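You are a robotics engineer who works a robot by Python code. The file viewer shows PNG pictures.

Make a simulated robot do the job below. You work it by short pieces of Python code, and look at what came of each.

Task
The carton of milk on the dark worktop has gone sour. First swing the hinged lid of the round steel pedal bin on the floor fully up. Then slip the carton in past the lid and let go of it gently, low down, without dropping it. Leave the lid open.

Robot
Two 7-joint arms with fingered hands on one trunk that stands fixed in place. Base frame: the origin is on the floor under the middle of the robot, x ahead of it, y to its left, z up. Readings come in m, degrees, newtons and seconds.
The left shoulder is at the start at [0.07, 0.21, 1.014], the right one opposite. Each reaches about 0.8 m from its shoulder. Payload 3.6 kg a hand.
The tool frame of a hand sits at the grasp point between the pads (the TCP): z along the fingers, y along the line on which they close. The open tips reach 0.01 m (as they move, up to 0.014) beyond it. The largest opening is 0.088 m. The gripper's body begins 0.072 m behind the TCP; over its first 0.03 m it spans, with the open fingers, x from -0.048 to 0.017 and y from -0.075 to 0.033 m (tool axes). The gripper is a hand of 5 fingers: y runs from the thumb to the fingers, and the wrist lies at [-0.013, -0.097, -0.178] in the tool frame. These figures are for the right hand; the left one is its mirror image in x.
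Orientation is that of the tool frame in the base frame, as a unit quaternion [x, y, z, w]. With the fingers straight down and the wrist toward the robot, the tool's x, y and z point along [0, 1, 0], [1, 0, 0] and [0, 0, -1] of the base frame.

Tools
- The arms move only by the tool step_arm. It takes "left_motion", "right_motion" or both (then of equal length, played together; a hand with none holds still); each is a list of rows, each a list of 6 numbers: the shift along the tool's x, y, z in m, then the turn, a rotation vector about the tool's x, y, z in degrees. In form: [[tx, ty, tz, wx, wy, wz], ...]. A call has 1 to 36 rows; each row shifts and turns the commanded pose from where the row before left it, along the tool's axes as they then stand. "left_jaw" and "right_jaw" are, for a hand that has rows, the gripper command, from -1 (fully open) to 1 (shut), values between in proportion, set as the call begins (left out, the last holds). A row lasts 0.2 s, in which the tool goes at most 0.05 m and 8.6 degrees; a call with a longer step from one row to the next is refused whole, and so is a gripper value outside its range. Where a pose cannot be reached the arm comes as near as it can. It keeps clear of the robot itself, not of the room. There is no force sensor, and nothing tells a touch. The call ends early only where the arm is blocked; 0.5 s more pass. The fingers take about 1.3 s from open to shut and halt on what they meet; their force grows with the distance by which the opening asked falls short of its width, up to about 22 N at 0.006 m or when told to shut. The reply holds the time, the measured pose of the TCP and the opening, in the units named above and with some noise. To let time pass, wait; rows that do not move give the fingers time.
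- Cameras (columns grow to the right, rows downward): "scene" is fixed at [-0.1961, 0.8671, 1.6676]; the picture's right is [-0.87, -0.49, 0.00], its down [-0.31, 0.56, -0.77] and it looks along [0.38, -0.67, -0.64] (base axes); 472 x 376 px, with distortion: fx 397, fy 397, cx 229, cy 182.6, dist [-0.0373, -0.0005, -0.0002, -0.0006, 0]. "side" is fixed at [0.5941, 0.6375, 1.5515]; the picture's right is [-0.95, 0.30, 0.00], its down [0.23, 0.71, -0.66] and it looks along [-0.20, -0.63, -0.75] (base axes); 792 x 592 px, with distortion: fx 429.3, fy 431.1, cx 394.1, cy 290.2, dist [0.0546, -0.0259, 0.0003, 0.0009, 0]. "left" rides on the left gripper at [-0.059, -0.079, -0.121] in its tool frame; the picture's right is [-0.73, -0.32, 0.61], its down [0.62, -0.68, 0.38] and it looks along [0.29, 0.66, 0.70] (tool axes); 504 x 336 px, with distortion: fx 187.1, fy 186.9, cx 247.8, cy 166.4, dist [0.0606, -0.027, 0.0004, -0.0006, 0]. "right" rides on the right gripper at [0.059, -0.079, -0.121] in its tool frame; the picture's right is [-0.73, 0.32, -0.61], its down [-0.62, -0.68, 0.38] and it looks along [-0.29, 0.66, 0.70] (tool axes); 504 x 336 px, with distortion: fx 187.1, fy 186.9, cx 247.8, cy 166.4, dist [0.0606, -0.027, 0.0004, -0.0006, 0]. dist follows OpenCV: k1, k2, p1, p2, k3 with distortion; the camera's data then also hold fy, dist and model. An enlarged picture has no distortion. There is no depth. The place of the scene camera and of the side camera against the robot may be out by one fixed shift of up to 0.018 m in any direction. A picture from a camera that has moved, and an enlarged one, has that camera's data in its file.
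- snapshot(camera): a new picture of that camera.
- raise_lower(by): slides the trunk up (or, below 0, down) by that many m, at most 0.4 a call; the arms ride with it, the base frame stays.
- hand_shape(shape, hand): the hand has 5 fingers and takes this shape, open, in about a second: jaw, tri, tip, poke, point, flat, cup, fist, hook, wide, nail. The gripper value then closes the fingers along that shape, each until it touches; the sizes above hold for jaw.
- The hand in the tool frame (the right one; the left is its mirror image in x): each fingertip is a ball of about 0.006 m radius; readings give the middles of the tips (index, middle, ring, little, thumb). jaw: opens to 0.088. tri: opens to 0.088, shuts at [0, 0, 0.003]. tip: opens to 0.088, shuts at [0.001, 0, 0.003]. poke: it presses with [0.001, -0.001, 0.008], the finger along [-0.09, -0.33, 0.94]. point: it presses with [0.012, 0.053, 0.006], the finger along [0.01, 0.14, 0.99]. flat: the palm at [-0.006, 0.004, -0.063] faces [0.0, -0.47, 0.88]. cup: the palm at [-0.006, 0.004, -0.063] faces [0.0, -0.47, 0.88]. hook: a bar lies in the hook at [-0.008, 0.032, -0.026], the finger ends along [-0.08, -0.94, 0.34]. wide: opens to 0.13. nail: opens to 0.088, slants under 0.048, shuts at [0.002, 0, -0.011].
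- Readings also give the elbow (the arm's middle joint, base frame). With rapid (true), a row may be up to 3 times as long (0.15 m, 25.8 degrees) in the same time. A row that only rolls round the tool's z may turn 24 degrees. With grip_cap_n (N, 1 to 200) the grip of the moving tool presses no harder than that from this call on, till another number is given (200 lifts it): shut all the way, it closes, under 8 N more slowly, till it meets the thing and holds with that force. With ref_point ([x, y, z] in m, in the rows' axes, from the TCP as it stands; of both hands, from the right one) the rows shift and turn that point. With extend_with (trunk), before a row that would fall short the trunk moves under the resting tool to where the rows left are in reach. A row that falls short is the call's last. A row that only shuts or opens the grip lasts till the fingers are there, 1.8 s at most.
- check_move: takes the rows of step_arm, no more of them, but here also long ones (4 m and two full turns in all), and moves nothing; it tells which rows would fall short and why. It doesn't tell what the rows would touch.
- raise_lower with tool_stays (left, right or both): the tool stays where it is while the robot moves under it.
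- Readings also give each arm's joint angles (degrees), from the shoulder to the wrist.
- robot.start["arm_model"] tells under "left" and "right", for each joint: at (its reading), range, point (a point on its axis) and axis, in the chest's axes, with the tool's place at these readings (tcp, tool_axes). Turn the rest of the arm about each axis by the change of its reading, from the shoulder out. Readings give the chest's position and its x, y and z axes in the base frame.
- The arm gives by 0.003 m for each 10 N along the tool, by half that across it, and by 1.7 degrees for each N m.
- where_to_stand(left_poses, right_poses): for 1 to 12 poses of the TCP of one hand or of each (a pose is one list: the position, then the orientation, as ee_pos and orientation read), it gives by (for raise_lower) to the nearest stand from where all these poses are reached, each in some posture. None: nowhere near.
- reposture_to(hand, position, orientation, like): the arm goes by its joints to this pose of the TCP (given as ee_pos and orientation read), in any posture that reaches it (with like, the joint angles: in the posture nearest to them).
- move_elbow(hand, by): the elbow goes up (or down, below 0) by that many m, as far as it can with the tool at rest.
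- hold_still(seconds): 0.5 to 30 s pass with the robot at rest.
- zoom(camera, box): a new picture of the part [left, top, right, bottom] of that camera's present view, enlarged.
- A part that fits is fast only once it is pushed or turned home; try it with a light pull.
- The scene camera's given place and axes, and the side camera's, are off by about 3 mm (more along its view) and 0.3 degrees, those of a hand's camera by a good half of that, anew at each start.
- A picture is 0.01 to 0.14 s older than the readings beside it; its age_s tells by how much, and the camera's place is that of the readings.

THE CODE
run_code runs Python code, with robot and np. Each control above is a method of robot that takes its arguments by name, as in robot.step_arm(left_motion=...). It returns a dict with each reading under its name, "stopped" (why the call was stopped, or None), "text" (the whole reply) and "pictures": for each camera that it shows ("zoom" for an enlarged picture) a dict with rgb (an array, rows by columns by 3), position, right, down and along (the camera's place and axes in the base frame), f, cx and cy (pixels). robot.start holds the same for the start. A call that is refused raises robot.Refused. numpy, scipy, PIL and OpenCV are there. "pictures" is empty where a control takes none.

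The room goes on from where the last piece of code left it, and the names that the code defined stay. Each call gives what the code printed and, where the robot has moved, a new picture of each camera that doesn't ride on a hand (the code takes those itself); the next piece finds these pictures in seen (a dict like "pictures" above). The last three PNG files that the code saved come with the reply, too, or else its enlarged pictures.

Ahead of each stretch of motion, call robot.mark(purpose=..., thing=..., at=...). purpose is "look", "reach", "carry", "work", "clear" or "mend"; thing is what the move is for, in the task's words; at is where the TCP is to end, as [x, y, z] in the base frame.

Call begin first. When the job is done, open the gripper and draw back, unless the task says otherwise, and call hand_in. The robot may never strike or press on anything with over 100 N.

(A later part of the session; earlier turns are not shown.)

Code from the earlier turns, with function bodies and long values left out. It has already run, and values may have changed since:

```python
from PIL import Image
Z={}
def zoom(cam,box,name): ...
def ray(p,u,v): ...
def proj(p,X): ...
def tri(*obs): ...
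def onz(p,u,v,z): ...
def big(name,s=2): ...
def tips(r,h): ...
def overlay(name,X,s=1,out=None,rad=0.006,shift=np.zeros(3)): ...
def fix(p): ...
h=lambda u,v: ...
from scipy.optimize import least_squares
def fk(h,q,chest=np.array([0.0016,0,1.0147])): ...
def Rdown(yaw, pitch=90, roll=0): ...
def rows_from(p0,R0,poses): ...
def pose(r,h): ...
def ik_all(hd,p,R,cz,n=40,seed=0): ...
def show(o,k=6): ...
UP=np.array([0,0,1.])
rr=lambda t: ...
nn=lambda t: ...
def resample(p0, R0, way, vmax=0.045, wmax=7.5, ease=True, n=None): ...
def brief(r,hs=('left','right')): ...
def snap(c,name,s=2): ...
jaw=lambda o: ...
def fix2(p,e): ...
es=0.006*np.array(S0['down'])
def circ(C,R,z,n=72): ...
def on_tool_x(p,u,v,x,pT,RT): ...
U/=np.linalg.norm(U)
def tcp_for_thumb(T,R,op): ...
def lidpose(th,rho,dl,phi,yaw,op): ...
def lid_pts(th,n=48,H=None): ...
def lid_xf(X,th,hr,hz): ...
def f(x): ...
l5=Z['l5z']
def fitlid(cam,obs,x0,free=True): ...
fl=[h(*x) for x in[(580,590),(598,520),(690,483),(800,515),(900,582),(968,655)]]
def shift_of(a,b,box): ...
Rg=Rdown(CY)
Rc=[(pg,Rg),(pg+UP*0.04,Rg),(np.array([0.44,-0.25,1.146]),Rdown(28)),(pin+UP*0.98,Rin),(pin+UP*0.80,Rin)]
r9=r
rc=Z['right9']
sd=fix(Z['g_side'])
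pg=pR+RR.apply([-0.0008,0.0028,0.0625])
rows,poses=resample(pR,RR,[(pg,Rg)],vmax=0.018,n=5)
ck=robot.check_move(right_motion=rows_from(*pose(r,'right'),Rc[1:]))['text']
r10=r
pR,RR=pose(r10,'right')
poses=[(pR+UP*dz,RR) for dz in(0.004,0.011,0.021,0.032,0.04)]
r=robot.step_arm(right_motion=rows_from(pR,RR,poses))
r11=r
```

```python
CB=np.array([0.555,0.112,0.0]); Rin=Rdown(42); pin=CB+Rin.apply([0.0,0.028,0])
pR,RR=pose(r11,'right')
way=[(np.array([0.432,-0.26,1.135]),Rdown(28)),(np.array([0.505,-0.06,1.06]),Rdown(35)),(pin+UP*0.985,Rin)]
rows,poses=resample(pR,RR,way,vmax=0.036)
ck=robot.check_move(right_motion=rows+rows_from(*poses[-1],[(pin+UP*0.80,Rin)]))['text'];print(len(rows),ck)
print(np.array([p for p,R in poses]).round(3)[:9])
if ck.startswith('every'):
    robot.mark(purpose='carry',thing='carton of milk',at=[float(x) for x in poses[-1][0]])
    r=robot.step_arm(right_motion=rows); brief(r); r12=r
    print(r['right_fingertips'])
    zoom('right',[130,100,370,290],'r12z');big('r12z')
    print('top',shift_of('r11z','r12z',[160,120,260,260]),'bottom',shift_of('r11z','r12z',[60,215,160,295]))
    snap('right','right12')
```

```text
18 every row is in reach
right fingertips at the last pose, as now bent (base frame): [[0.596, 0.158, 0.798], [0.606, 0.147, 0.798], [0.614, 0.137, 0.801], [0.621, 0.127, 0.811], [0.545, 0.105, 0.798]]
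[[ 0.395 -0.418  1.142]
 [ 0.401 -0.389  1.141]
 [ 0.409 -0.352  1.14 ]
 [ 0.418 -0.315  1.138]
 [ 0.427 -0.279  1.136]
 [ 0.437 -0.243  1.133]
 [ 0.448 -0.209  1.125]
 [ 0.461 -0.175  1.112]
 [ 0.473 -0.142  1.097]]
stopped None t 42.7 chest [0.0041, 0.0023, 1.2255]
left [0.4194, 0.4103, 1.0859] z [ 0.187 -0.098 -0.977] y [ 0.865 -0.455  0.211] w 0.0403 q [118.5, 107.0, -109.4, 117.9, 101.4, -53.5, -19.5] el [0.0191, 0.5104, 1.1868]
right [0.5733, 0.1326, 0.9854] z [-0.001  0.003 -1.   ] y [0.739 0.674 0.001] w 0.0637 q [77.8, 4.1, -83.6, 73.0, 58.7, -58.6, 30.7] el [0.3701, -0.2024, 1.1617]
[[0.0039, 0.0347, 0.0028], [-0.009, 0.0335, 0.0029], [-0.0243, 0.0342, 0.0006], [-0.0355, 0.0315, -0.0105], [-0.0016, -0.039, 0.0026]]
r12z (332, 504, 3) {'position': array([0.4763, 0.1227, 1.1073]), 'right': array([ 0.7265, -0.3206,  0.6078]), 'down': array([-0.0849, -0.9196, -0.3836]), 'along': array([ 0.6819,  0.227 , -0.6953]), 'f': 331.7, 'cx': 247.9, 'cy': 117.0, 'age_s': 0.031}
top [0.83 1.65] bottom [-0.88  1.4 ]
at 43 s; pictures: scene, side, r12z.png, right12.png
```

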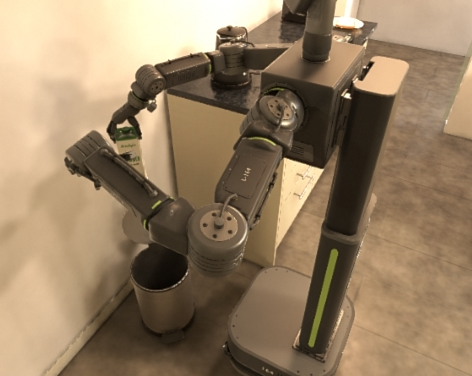

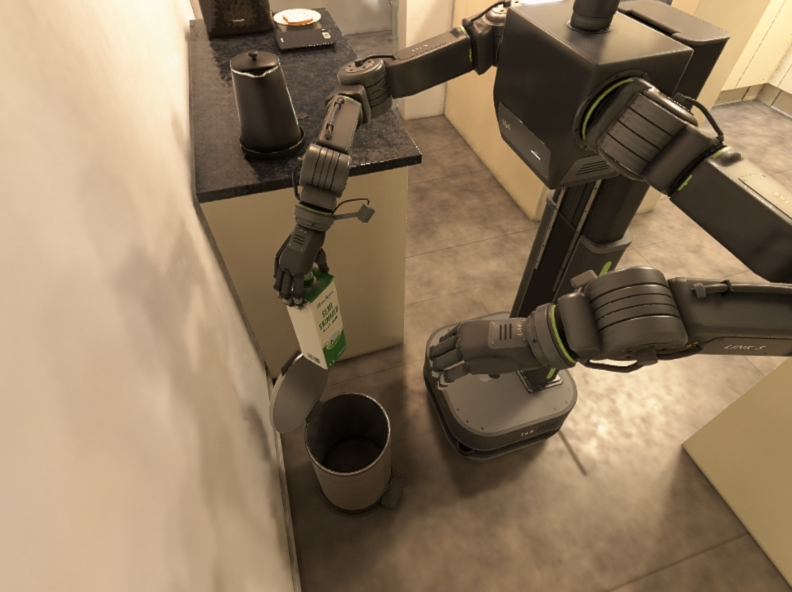

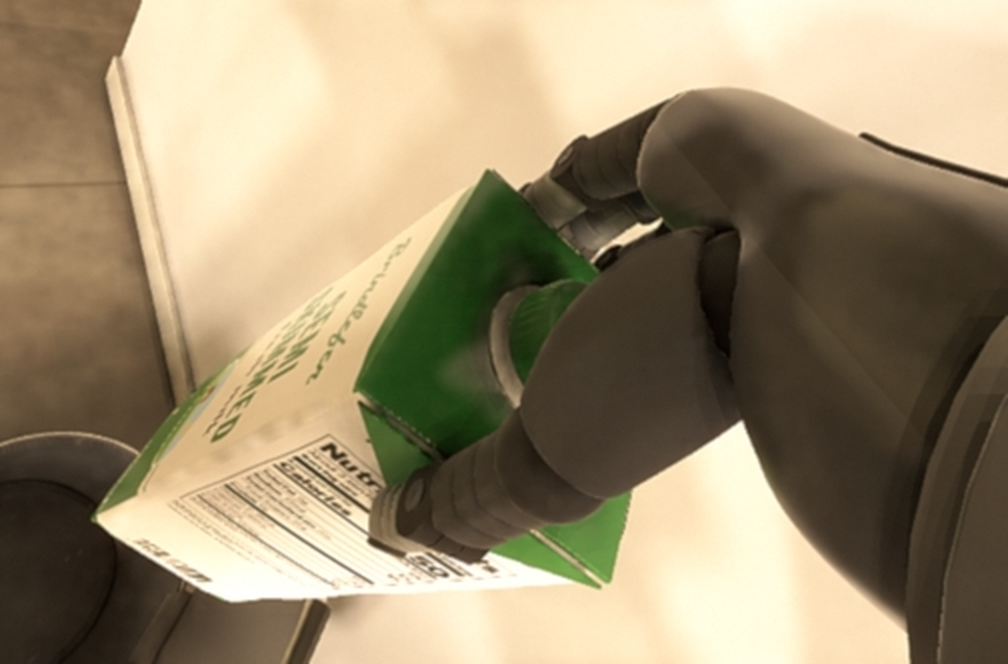

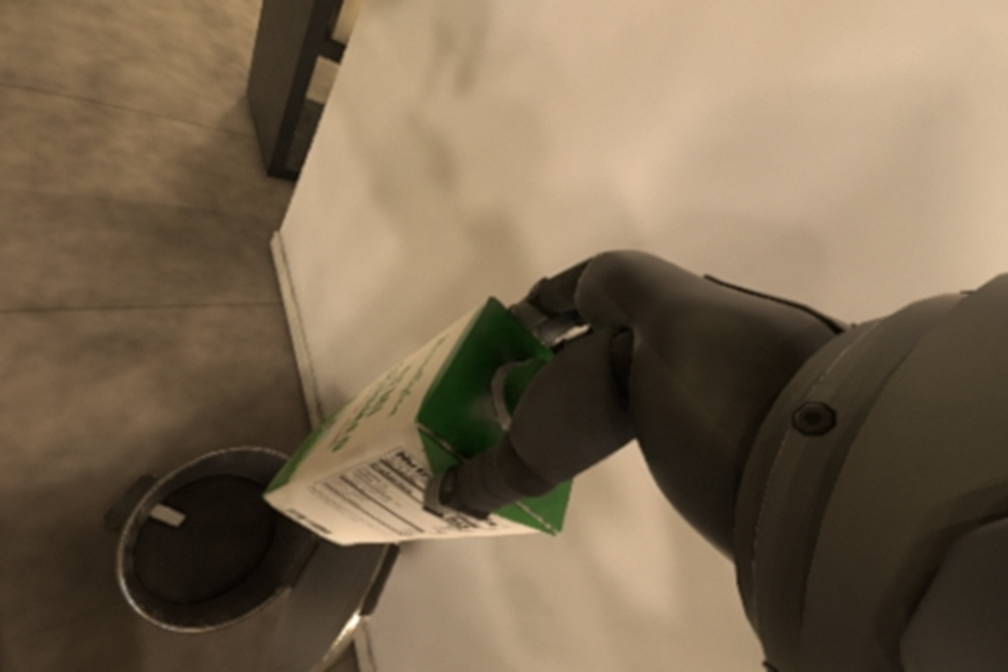

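```python
for z in(0.025,0.04): print([((onz(Z['right12'],*h(u,v),z)-CB)@U).round(3) for u,v in[(152,510),(183,522)]])
robot.mark(purpose='carry',thing='carton of milk',at=[0.573,0.133,0.585])
r=robot.raise_lower(by=-0.4); brief(r); r13=r
zoom('right',[130,100,370,290],'r13z')
print('top',shift_of('r12z','r13z',[160,120,260,260]),'bottom',shift_of('r12z','r13z',[60,215,160,295]))
snap('right','right13');snap('left','left13')
zoom('side',[260,320,440,515],'b_side13')
```

```text
[np.float64(0.114), np.float64(0.055)]
[np.float64(0.113), np.float64(0.055)]
stopped None t 48.0 chest [0.0025, 0.0017, 0.8279]
left [0.4193, 0.4091, 0.6862] z [ 0.186 -0.099 -0.978] y [ 0.865 -0.455  0.21 ] w 0.0403 q [120.2, 107.1, -111.1, 117.7, 101.0, -53.7, -19.6] el [0.0215, 0.509, 0.7861]
right [0.574, 0.1317, 0.5866] z [ 0.  0. -1.] y [0.742 0.67  0.   ] w 0.0652 q [78.0, 4.0, -84.2, 72.7, 59.0, -58.0, 30.9] el [0.3727, -0.2023, 0.768]
r13z (332, 504, 3) {'position': array([0.4749, 0.1213, 0.7081]), 'right': array([ 0.7263, -0.322 ,  0.6072]), 'down': array([-0.0867, -0.9193, -0.3838]), 'along': array([ 0.6818,  0.2262, -0.6957]), 'f': 331.7, 'cx': 247.9, 'cy': 117.0, 'age_s': 0.037}
top [-1.2   0.96] bottom [0.61 2.12]
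b_side13 (588, 792, 3) {'position': array([0.5941, 0.6375, 1.5515]), 'right': array([-0.9533,  0.3019,  0.    ]), 'down': array([ 0.2257,  0.7129, -0.664 ]), 'along': array([-0.2004, -0.633 , -0.7478]), 'f': 1318.1, 'cx': 530.4, 'cy': -90.9, 'age_s': 0.06}
at 48 s; pictures: scene, side, right13.png, left13.png, b_side13.png
```

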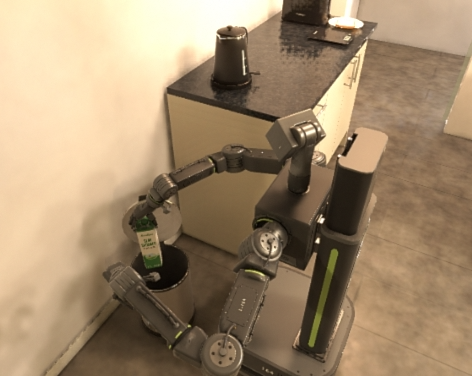

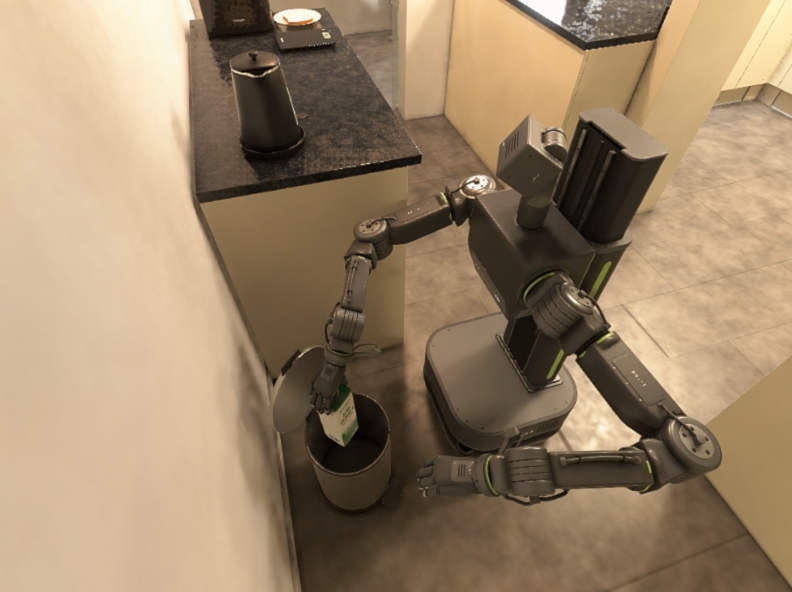

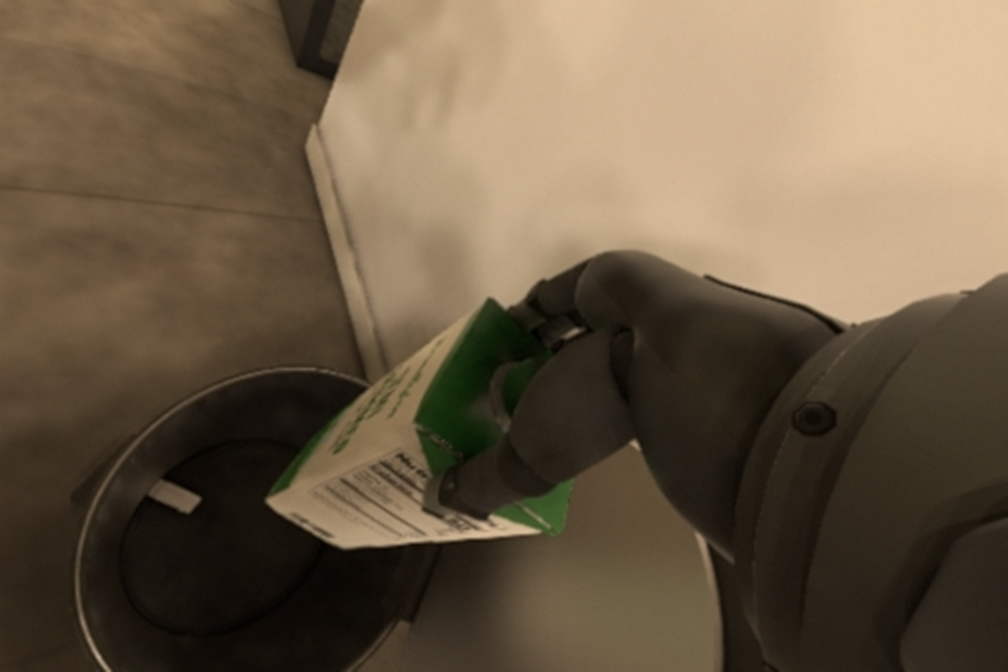

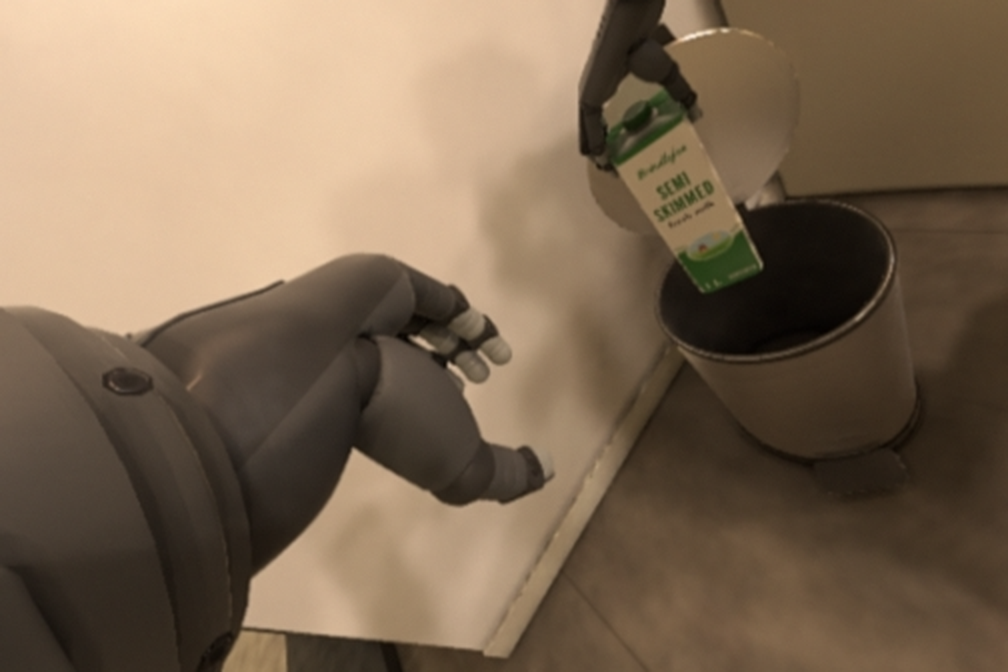

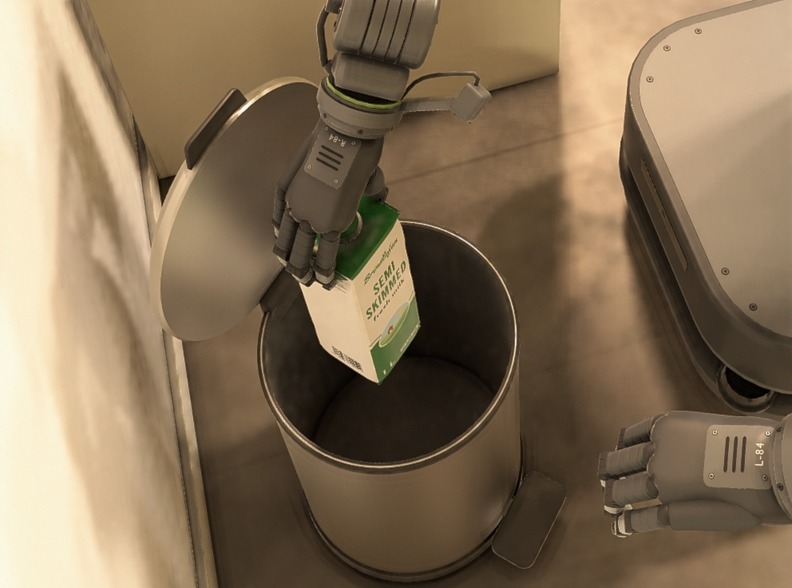

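```python
pR,RR=pose(r13,'right')
zoom('right',[25,175,235,336],'r13b')
p=Z['r13b']; im=(255*(p['rgb']/255.)**0.55).astype(np.uint8); Image.fromarray(im).resize((1008,664),Image.LANCZOS).save('r13b.png')
bs=fix2(Z['b_side13'],es); rc=Z['right13']; lc=Z['left13']
for k,o in [('botFR',[(rc,*h(266,501)),(lc,*h(763,268)),(bs,421,328)]),('botFL',[(lc,*h(703,293)),(bs,380,384)]),('topFR',[(rc,*h(416,424)),(bs,399,209)])]:
    X,e=tri(*o); print(k,X,e,RR.inv().apply(X-pR).round(4))
print('lever end',tri((Z['right12'],*h(186,516)),(rc,*h(202,498))),tri((Z['right12'],*h(178,527)),(rc,*h(189,514))))
```

```text
r13b (332, 504, 3) {'position': array([0.4749, 0.1213, 0.7081]), 'right': array([ 0.7263, -0.322 ,  0.6072]), 'down': array([-0.0867, -0.9193, -0.3838]), 'along': array([ 0.6818,  0.2262, -0.6957]), 'f': 386.1, 'cx': 493.5, 'cy': -17.2, 'age_s': 0.037}
botFR [0.5275 0.1275 0.3879] [0.0025, 0.0025, 0.0044] [ 0.0281 -0.0373  0.1987]
botFL [0.5733 0.1709 0.3908] [0.0015, 0.0015] [0.0296 0.0258 0.1958]
topFR [0.5299 0.1298 0.6073] [0.0007, 0.0007] [ 0.0282 -0.034  -0.0207]
lever end (array([0.5242, 0.163 , 0.0039]), [0.0005, 0.0005]) (array([0.5094, 0.1474, 0.003 ]), [0.0013, 0.0013])
at 48 s; pictures: r13b.png
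```

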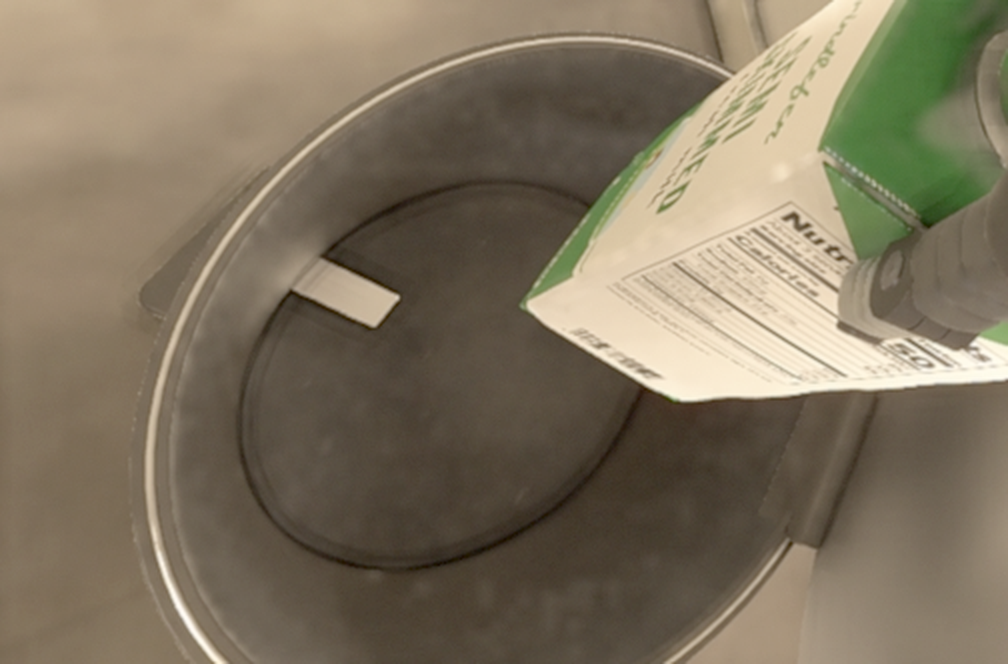

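```python
p=Z['r13b']
fl13=[h(*x) for x in[(240,430),(275,305),(330,250),(480,182),(585,203),(640,395),(560,505),(400,569),(280,525)]]
rim13=[h(*x) for x in[(151,450),(165,580),(205,655),(200,285),(300,160),(450,62),(580,41),(720,72),(785,543),(690,648)]]
def fitc(cam,P,z):
    X=np.array([onz(cam,u,v,z)[:2] for u,v in P]); s=least_squares(lambda x:np.linalg.norm(X-x[:2],axis=1)-x[2],[.55,.1,.12]); return s.x.round(4),np.abs(s.fun).max().round(4)
print('rim',fitc(p,rim13,0.347))
for z in(0.0,0.01,0.02,0.03,0.04): print(z,fitc(p,fl13,z),fitc(l5,fl,z))
sidefl=[(303,408),(340,348),(420,320),(500,350)]; b6=fix2(Z['b_side6'],es)
def f(x):
    e=[]
    for cam,P in((p,fl13),(l5,fl),(b6,sidefl)):
        e+=[np.linalg.norm(onz_(cam,u,v,x[3])[:2]-x[:2])-x[2] for u,v in P]
    return e
def onz_(p,u,v,z):
    o,d=ray(p,u,v); return o+d*(z-o[2])/d[2]
s=least_squares(f,[.555,.112,.116,.02]);print(s.x,np.round(s.fun,4))
print(robot.check_move(right_motion=rows_from(pR,RR,[(pR-UP*0.2,RR)]))['text'])
```

```text
rim (array([0.5569, 0.1088, 0.1193]), np.float64(0.0013))
0.0 (array([0.5608, 0.1086, 0.1208]), np.float64(0.0018)) (array([0.5583, 0.1121, 0.1214]), np.float64(0.0009))
0.01 (array([0.5596, 0.1088, 0.1191]), np.float64(0.0017)) (array([0.558 , 0.1112, 0.1197]), np.float64(0.0009))
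0.02 (array([0.5584, 0.109 , 0.1174]), np.float64(0.0018)) (array([0.5577, 0.1103, 0.118 ]), np.float64(0.0009))
0.03 (array([0.5571, 0.1091, 0.1157]), np.float64(0.0018)) (array([0.5575, 0.1092, 0.1162]), np.float64(0.0009))
0.04 (array([0.5559, 0.1093, 0.114 ]), np.float64(0.0017)) (array([0.5572, 0.1082, 0.1144]), np.float64(0.0009))
[0.55659959 0.10927378 0.1158715  0.02868963] [-0.0011  0.0011 -0.0015  0.0001  0.0002  0.0007  0.0008 -0.0001 -0.0011
  0.0009  0.0021  0.001  -0.0006 -0.0001  0.0002 -0.0043 -0.0004 -0.0011
  0.0032]
every row is in reach
right fingertips at the last pose, as now bent (base frame): [[0.596, 0.159, 0.383], [0.606, 0.148, 0.383], [0.615, 0.138, 0.387], [0.621, 0.128, 0.397], [0.545, 0.105, 0.384]]
at 48 s; pictures: scene, side
```

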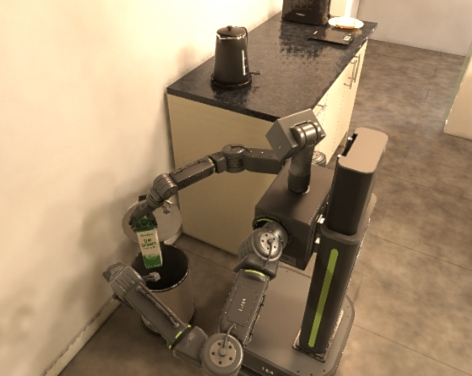

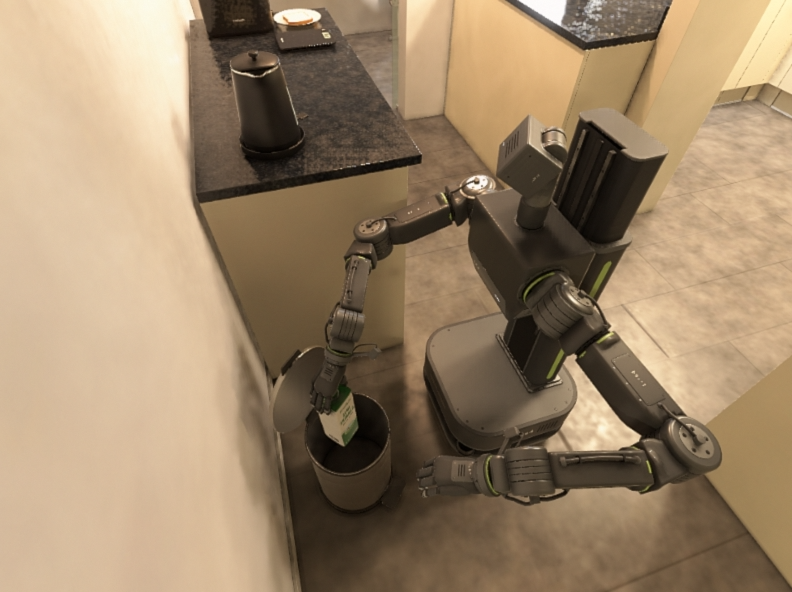

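```python
robot.mark(purpose='carry',thing='carton of milk',at=[0.575,0.130,0.258])
r=robot.raise_lower(by=-0.19); brief(r,['right']); r14=r
snap('right','right14')
pR,RR=pose(r,'right')
CB=np.array([0.556,0.110,0.0]); pin=CB+Rin.apply([0.0,0.028,0])
rows,poses=resample(pR,RR,[(pin+UP*0.262,Rin)],vmax=0.024)
ck=robot.check_move(right_motion=rows+rows_from(*poses[-1],[(pin+UP*0.205,Rin)]))['text'];print(len(rows),ck)
if ck.startswith('every') and r['stopped'] is None:
    r=robot.step_arm(right_motion=rows); brief(r,['right']); r15=r
    print(r['right_fingertips'])
def gam(name,g=0.55,s=2):
    p=Z[name]; im=Image.fromarray((255*(p['rgb']/255.)**g).astype(np.uint8)); im.resize((im.width*s,im.height*s),Image.LANCZOS).save(name+'.png')
snap('right','right15');gam('right15',0.7)
zoom('left',[290,30,490,200],'l15z');big('l15z')
zoom('side',[280,330,420,480],'b_side15')
```

```text
stopped None t 51.0 chest [0.0005, -0.0001, 0.6415]
right [0.5732, 0.1305, 0.3977] z [ 0.  0. -1.] y [0.742 0.67  0.   ] w 0.0642 q [77.7, 4.1, -84.2, 72.6, 58.8, -57.9, 30.7] el [0.3702, -0.2047, 0.578]
7 every row is in reach
right fingertips at the last pose, as now bent (base frame): [[0.6, 0.157, 0.2], [0.608, 0.146, 0.2], [0.618, 0.135, 0.204], [0.625, 0.126, 0.214], [0.548, 0.104, 0.201]]
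stopped None t 53.5 chest [0.0022, 0.0007, 0.6388]
right [0.5776, 0.1317, 0.261] z [ 0.001  0.002 -1.   ] y [0.741 0.672 0.002] w 0.0642 q [65.7, -1.1, -89.8, 56.9, 53.0, -42.9, 26.4] el [0.3463, -0.1756, 0.5131]
[[0.0054, 0.0326, 0.0041], [-0.0091, 0.0337, 0.0044], [-0.0233, 0.0329, 0.0003], [-0.0355, 0.0315, -0.0105], [0.0001, -0.0396, 0.0026]]
l15z (332, 504, 3) {'position': array([0.301 , 0.4048, 0.5957]), 'right': array([-0.505 , -0.5559, -0.6603]), 'down': array([-0.2273,  0.8237, -0.5196]), 'along': array([ 0.8326, -0.1124, -0.5423]), 'f': 364.5, 'cx': -24.5, 'cy': 266.3, 'age_s': 0.031}
b_side15 (588, 792, 3) {'position': array([0.5941, 0.6375, 1.5515]), 'right': array([-0.9533,  0.3019,  0.    ]), 'down': array([ 0.2257,  0.7129, -0.664 ]), 'along': array([-0.2004, -0.633 , -0.7478]), 'f': 1708.9, 'cx': 570.7, 'cy': -157.3, 'age_s': 0.056}
at 54 s; pictures: scene, side, right15.png, l15z.png, b_side15.png
```

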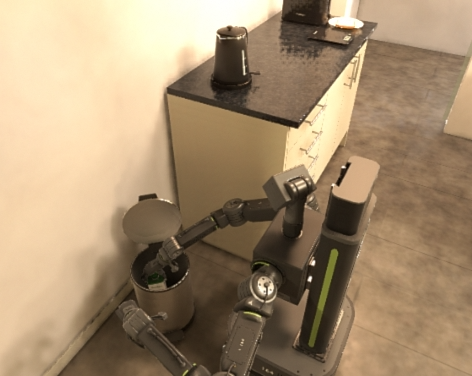

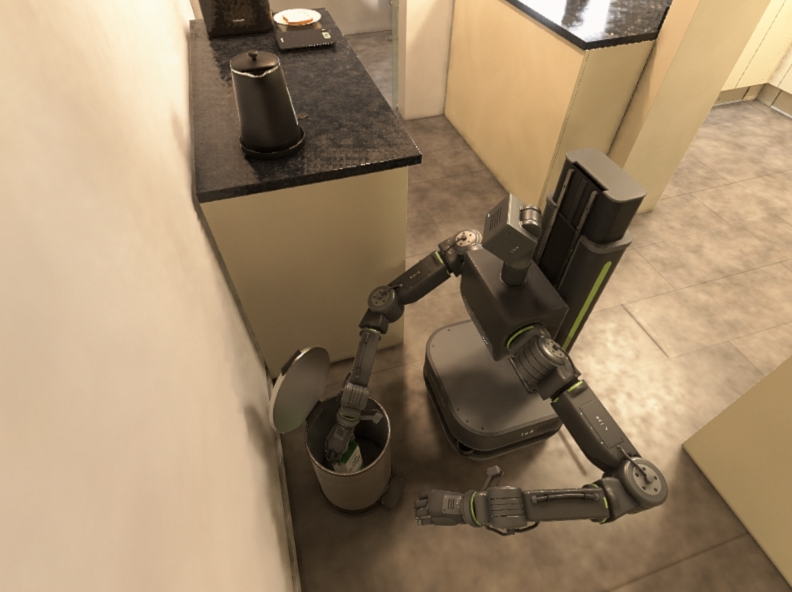

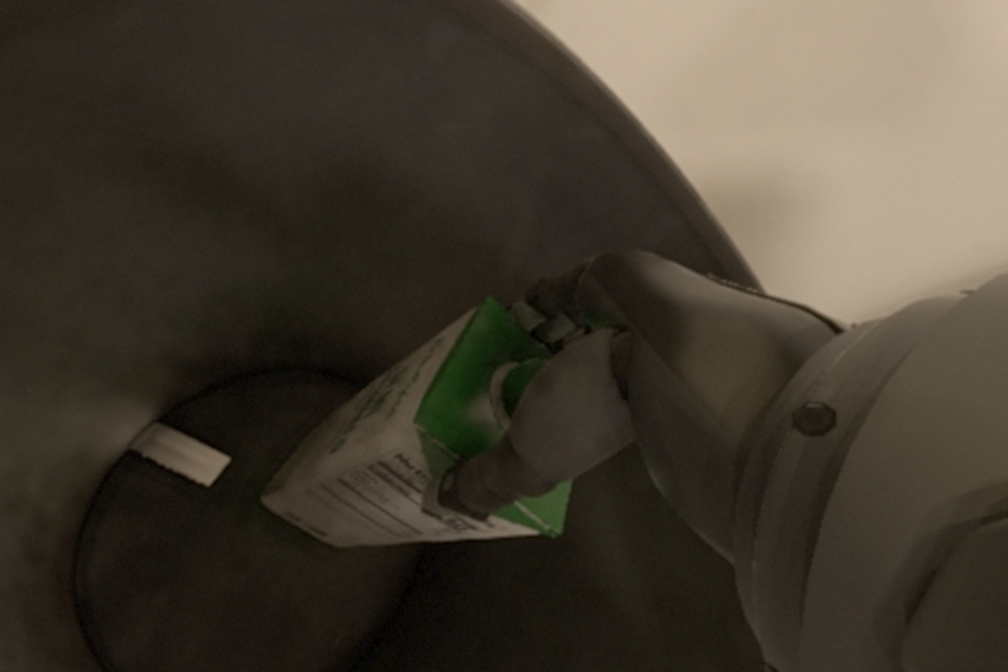

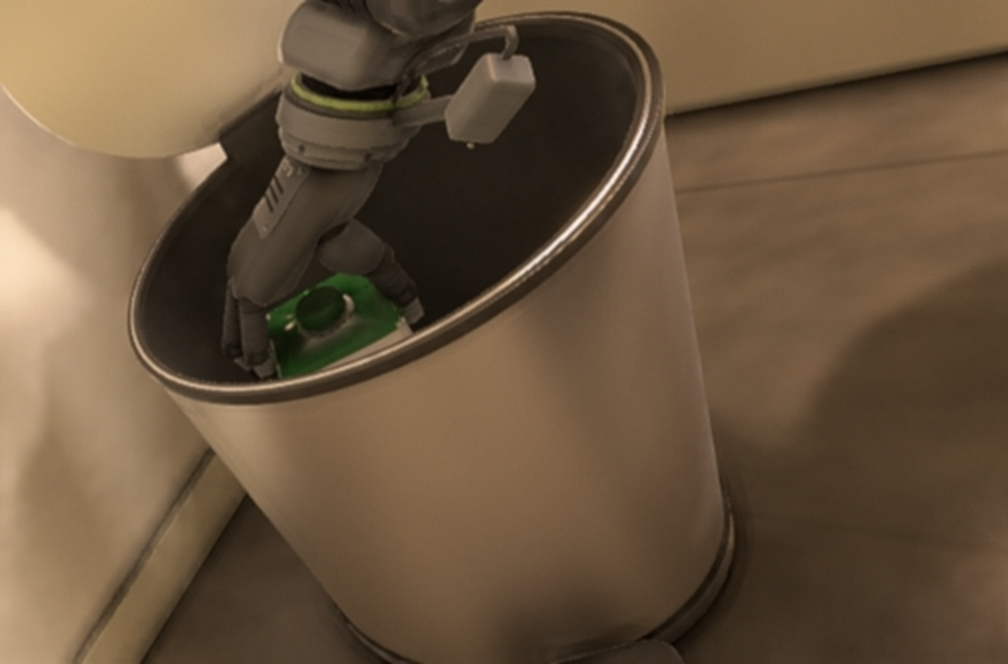

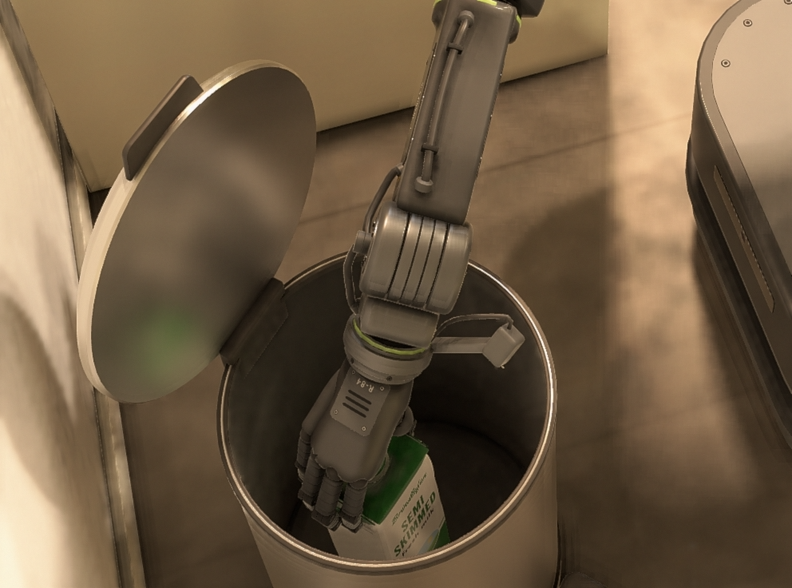

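```python
zoom('right',[25,170,235,336],'r15b');gam('r15b',0.5)
r15c=Z['right15']
print('lever',tri((Z['r13b'],*h(401,297)),(r15c,*h(232,458))),tri((Z['r13b'],*h(375,329)),(r15c,*h(210,487))))
fl15=[h(*x) for x in[(76,600),(85,530),(115,468),(200,390),(290,367),(360,377),(420,548),(400,600),(350,660),(95,660)]]
for z in(0.0,0.01,0.02,0.03,0.04): print(z,fitc(r15c,fl15,z),fitc(Z['r13b'],fl13,z))
pR,RR=pose(r15,'right')
for uv in[(261,499),(337,547)]:
    for zz in (0.2,0.205):
        o,d=ray(r15c,*h(*uv));o=RR.inv().apply(o-pR);d=RR.inv().apply(d);print((o+d*(zz-o[2])/d[2]).round(4))
zoom('right',[130,100,370,290],'r15z');gam('r15z')
```

```text
r15b (332, 504, 3) {'position': array([0.4797, 0.1212, 0.3843]), 'right': array([ 0.7268, -0.3217,  0.6069]), 'down': array([-0.0863, -0.9193, -0.384 ]), 'along': array([ 0.6815,  0.2266, -0.6958]), 'f': 374.8, 'cx': 486.4, 'cy': -6.9, 'age_s': 0.032}
lever (array([0.5195, 0.1588, 0.069 ]), [0.0006, 0.0006]) (array([0.5049, 0.1441, 0.0821]), [0.0, 0.0])
0.0 (array([0.5653, 0.1136, 0.1255]), np.float64(0.0034)) (array([0.5608, 0.1086, 0.1208]), np.float64(0.0018))
0.01 (array([0.5631, 0.1138, 0.1222]), np.float64(0.0033)) (array([0.5596, 0.1088, 0.1191]), np.float64(0.0017))
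0.02 (array([0.5609, 0.1139, 0.1189]), np.float64(0.0032)) (array([0.5584, 0.109 , 0.1174]), np.float64(0.0018))
0.03 (array([0.5586, 0.1142, 0.1157]), np.float64(0.0031)) (array([0.5571, 0.1091, 0.1157]), np.float64(0.0018))
0.04 (array([0.5564, 0.1143, 0.1124]), np.float64(0.003)) (array([0.5559, 0.1093, 0.114 ]), np.float64(0.0017))
[ 0.0278 -0.0365  0.2   ]
[ 0.0273 -0.0358  0.205 ]
[-0.0357 -0.0402  0.2   ]
[-0.0372 -0.0395  0.205 ]
r15z (332, 504, 3) {'position': array([0.4797, 0.1212, 0.3843]), 'right': array([ 0.7268, -0.3217,  0.6069]), 'down': array([-0.0863, -0.9193, -0.384 ]), 'along': array([ 0.6815,  0.2266, -0.6958]), 'f': 331.7, 'cx': 247.9, 'cy': 117.0, 'age_s': 0.032}
at 54 s; pictures: r15b.png, r15z.png
```

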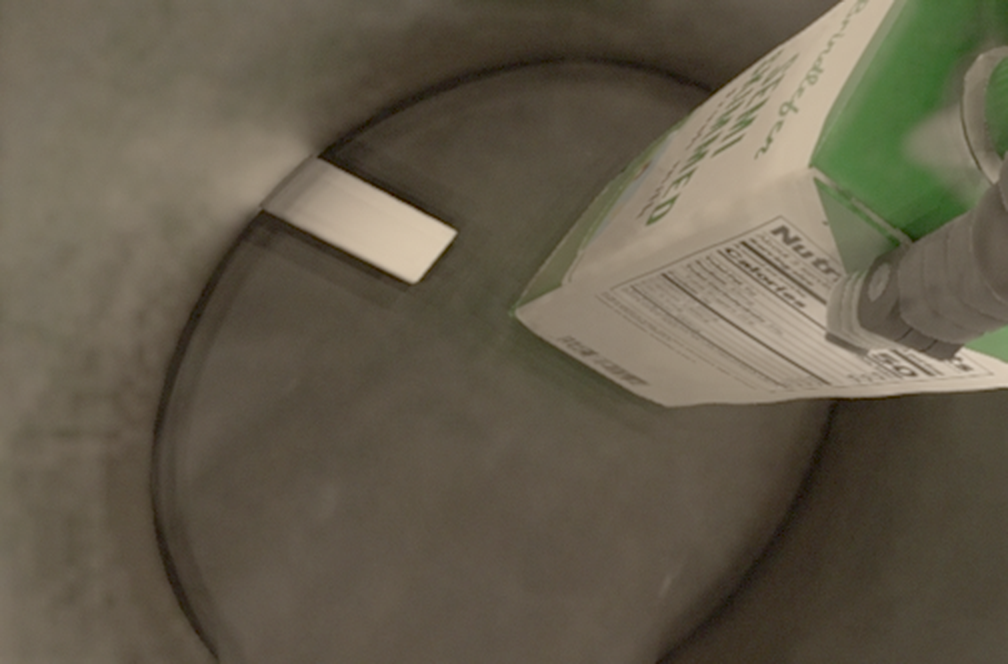

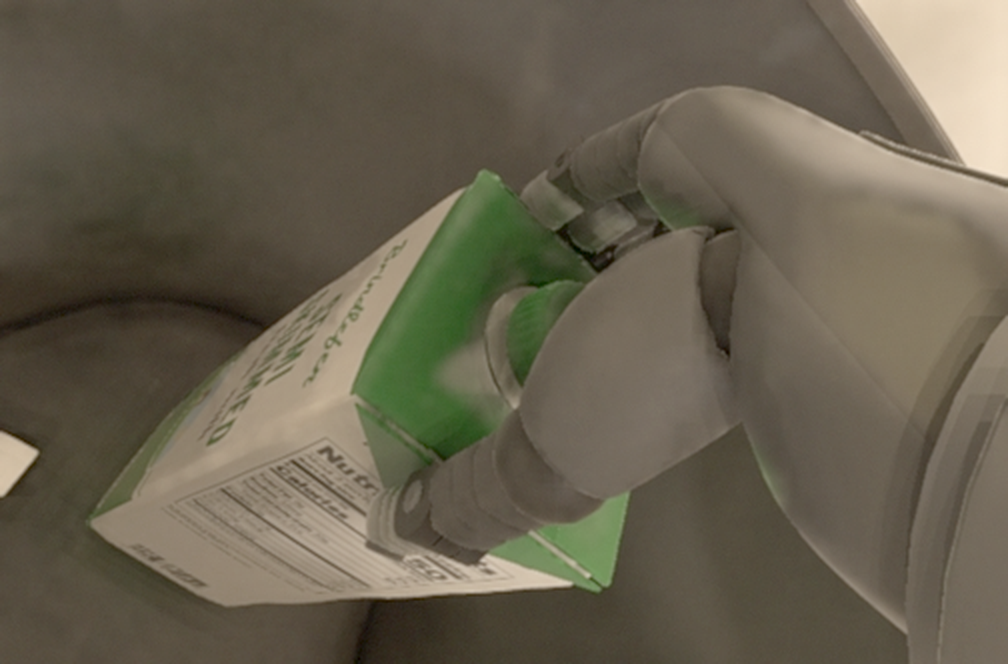

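```python
pR,RR=pose(r15,'right')
poses=[(pR-UP*dz,RR) for dz in(0.005,0.011,0.017,0.022,0.0255,0.028)]
robot.mark(purpose='carry',thing='carton of milk',at=[float(x) for x in poses[-1][0]])
r=robot.step_arm(right_motion=rows_from(pR,RR,poses)); brief(r,['right']); r16=r
print('asked',poses[-1][0],r['right_fingertips'])
zoom('right',[130,100,370,290],'r16z');gam('r16z')
print('top',shift_of('r15z','r16z',[160,120,260,260]),'bottom',shift_of('r15z','r16z',[60,215,160,295]))
zoom('right',[25,170,235,336],'r16b');gam('r16b',0.5)
zoom('left',[290,10,490,180],'l16z');big('l16z')
```

```text
stopped None t 55.1 chest [0.0022, 0.0007, 0.6388]
right [0.5767, 0.1305, 0.2342] z [ 0.  0. -1.] y [0.742 0.67  0.   ] w 0.0642 q [63.0, -3.0, -90.1, 51.7, 52.6, -39.5, 24.1] el [0.3427, -0.1635, 0.4993]
asked [0.5776 0.1317 0.233 ] [[0.0054, 0.0326, 0.0041], [-0.0089, 0.0336, 0.0042], [-0.0233, 0.0329, 0.0003], [-0.0355, 0.0315, -0.0105], [0.0009, -0.0402, 0.0028]]
r16z (332, 504, 3) {'position': array([0.4785, 0.1206, 0.3554]), 'right': array([ 0.7259, -0.3211,  0.6082]), 'down': array([-0.0866, -0.9199, -0.3825]), 'along': array([ 0.6823,  0.225 , -0.6956]), 'f': 331.7, 'cx': 247.9, 'cy': 117.0, 'age_s': 0.03}
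top [-1.61 -1.84] bottom [-1.81 -1.54]
r16b (332, 504, 3) {'position': array([0.4785, 0.1206, 0.3554]), 'right': array([ 0.7259, -0.3211,  0.6082]), 'down': array([-0.0866, -0.9199, -0.3825]), 'along': array([ 0.6823,  0.225 , -0.6956]), 'f': 374.8, 'cx': 486.4, 'cy': -6.9, 'age_s': 0.03}
l16z (332, 504, 3) {'position': array([0.301 , 0.4047, 0.5957]), 'right': array([-0.505 , -0.5559, -0.6603]), 'down': array([-0.2273,  0.8237, -0.5196]), 'along': array([ 0.8326, -0.1124, -0.5423]), 'f': 358.7, 'cx': -23.9, 'cy': 305.6, 'age_s': 0.028}
at 55 s; pictures: scene, side, r16z.png, r16b.png, l16z.png
```

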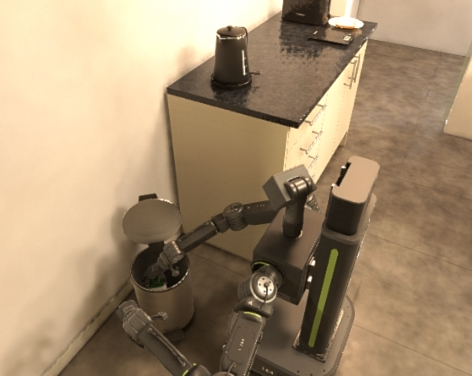

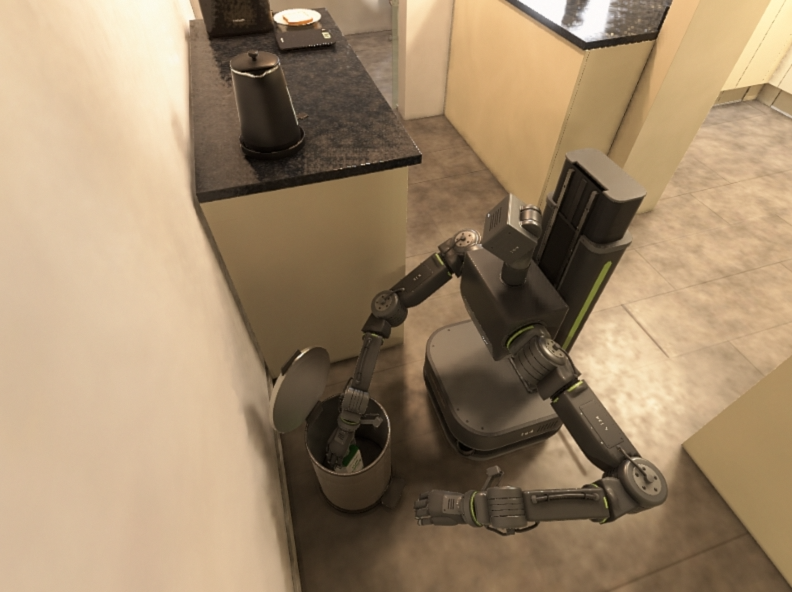

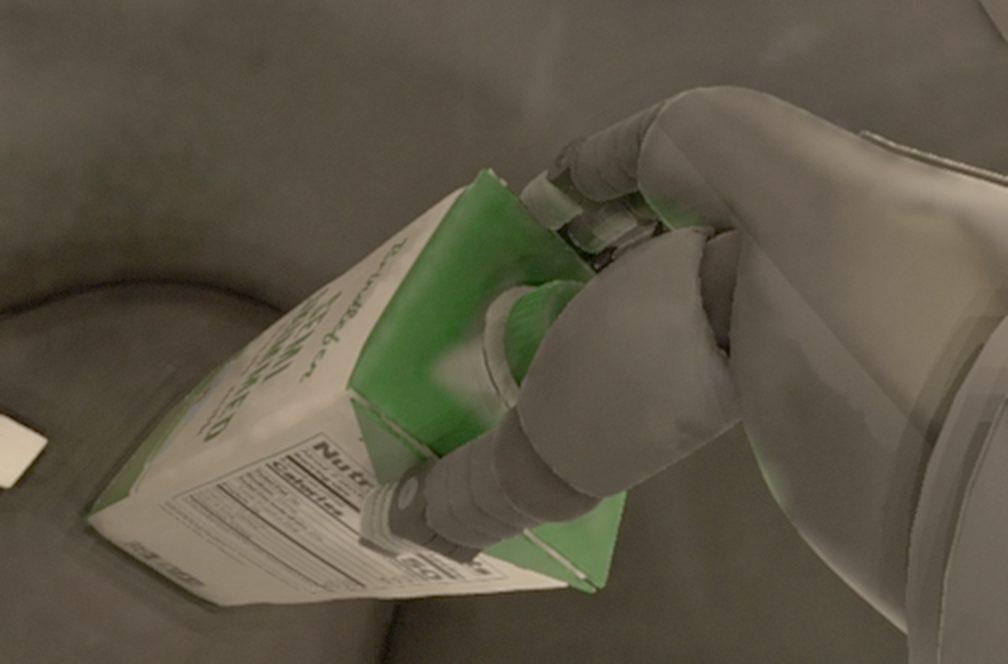

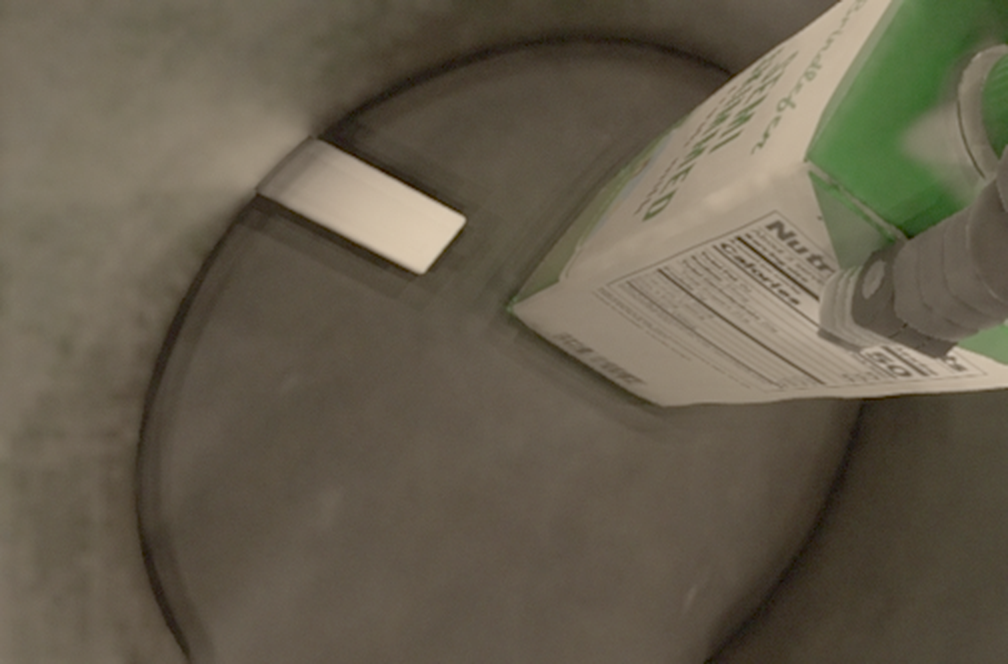

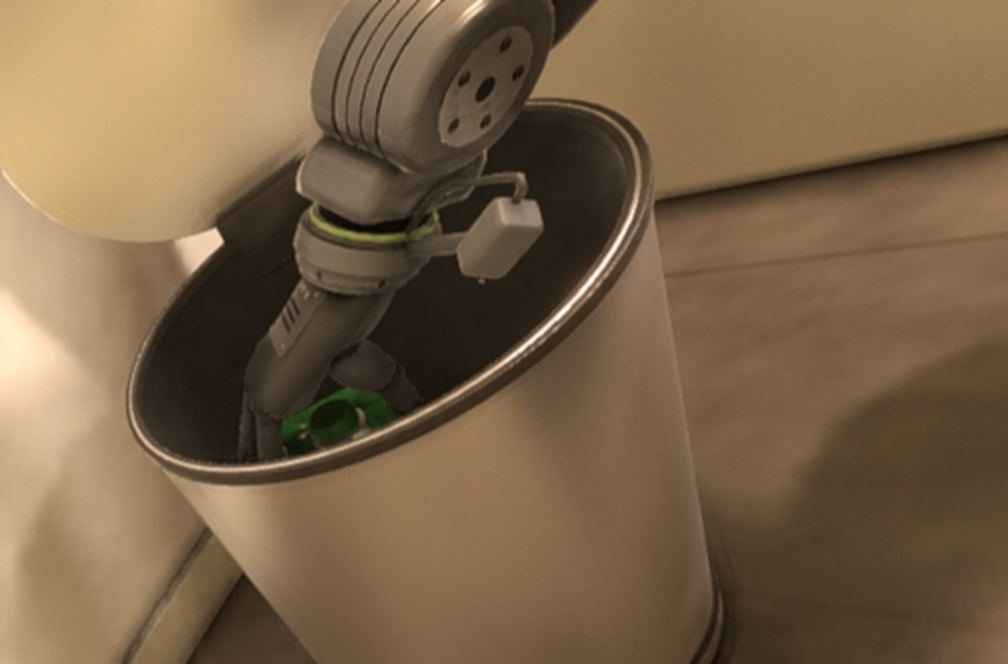

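```python
pR,RR=pose(r16,'right')
poses=[(pR-UP*dz,RR) for dz in(0.002,0.004)]
robot.mark(purpose='carry',thing='carton of milk',at=[float(x) for x in poses[-1][0]])
r=robot.step_arm(right_motion=rows_from(pR,RR,poses)); brief(r,['right']); r17=r
print('asked',poses[-1][0],r['right_fingertips'])
zoom('right',[130,100,370,290],'r17z');gam('r17z')
print('top',shift_of('r16z','r17z',[160,120,260,260]),'bottom',shift_of('r16z','r17z',[60,215,160,295]))
zoom('right',[25,170,235,336],'r17b');gam('r17b',0.5)
print('lever',shift_of('r16b','r17b',[110,50,250,160]),'(before)',shift_of('r15b','r16b',[110,50,250,160]))
```

```text
stopped None t 55.9 chest [0.0022, 0.0007, 0.6388]
right [0.5773, 0.1315, 0.2289] z [ 0.  0. -1.] y [0.742 0.67  0.   ] w 0.0642 q [62.6, -3.4, -90.1, 50.7, 52.7, -38.9, 23.6] el [0.3398, -0.1609, 0.5031]
asked [0.5767 0.1305 0.2302] [[0.0054, 0.0326, 0.0041], [-0.0092, 0.0346, 0.0037], [-0.0232, 0.0326, -0.0002], [-0.0355, 0.0315, -0.0105], [0.0009, -0.0402, 0.0028]]
r17z (332, 504, 3) {'position': array([0.4795, 0.12  , 0.3507]), 'right': array([ 0.7255, -0.3222,  0.6083]), 'down': array([-0.0865, -0.9193, -0.3838]), 'along': array([ 0.6828,  0.2258, -0.6948]), 'f': 331.7, 'cx': 247.9, 'cy': 117.0, 'age_s': 0.046}
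top [0.3  0.94] bottom [1.49 0.87]
r17b (332, 504, 3) {'position': array([0.4795, 0.12  , 0.3507]), 'right': array([ 0.7255, -0.3222,  0.6083]), 'down': array([-0.0865, -0.9193, -0.3838]), 'along': array([ 0.6828,  0.2258, -0.6948]), 'f': 374.8, 'cx': 486.4, 'cy': -6.9, 'age_s': 0.046}
lever [ 0.61 -1.  ] (before) [ 4.63 -5.75]
at 56 s; pictures: scene, side, r17z.png, r17b.png
```

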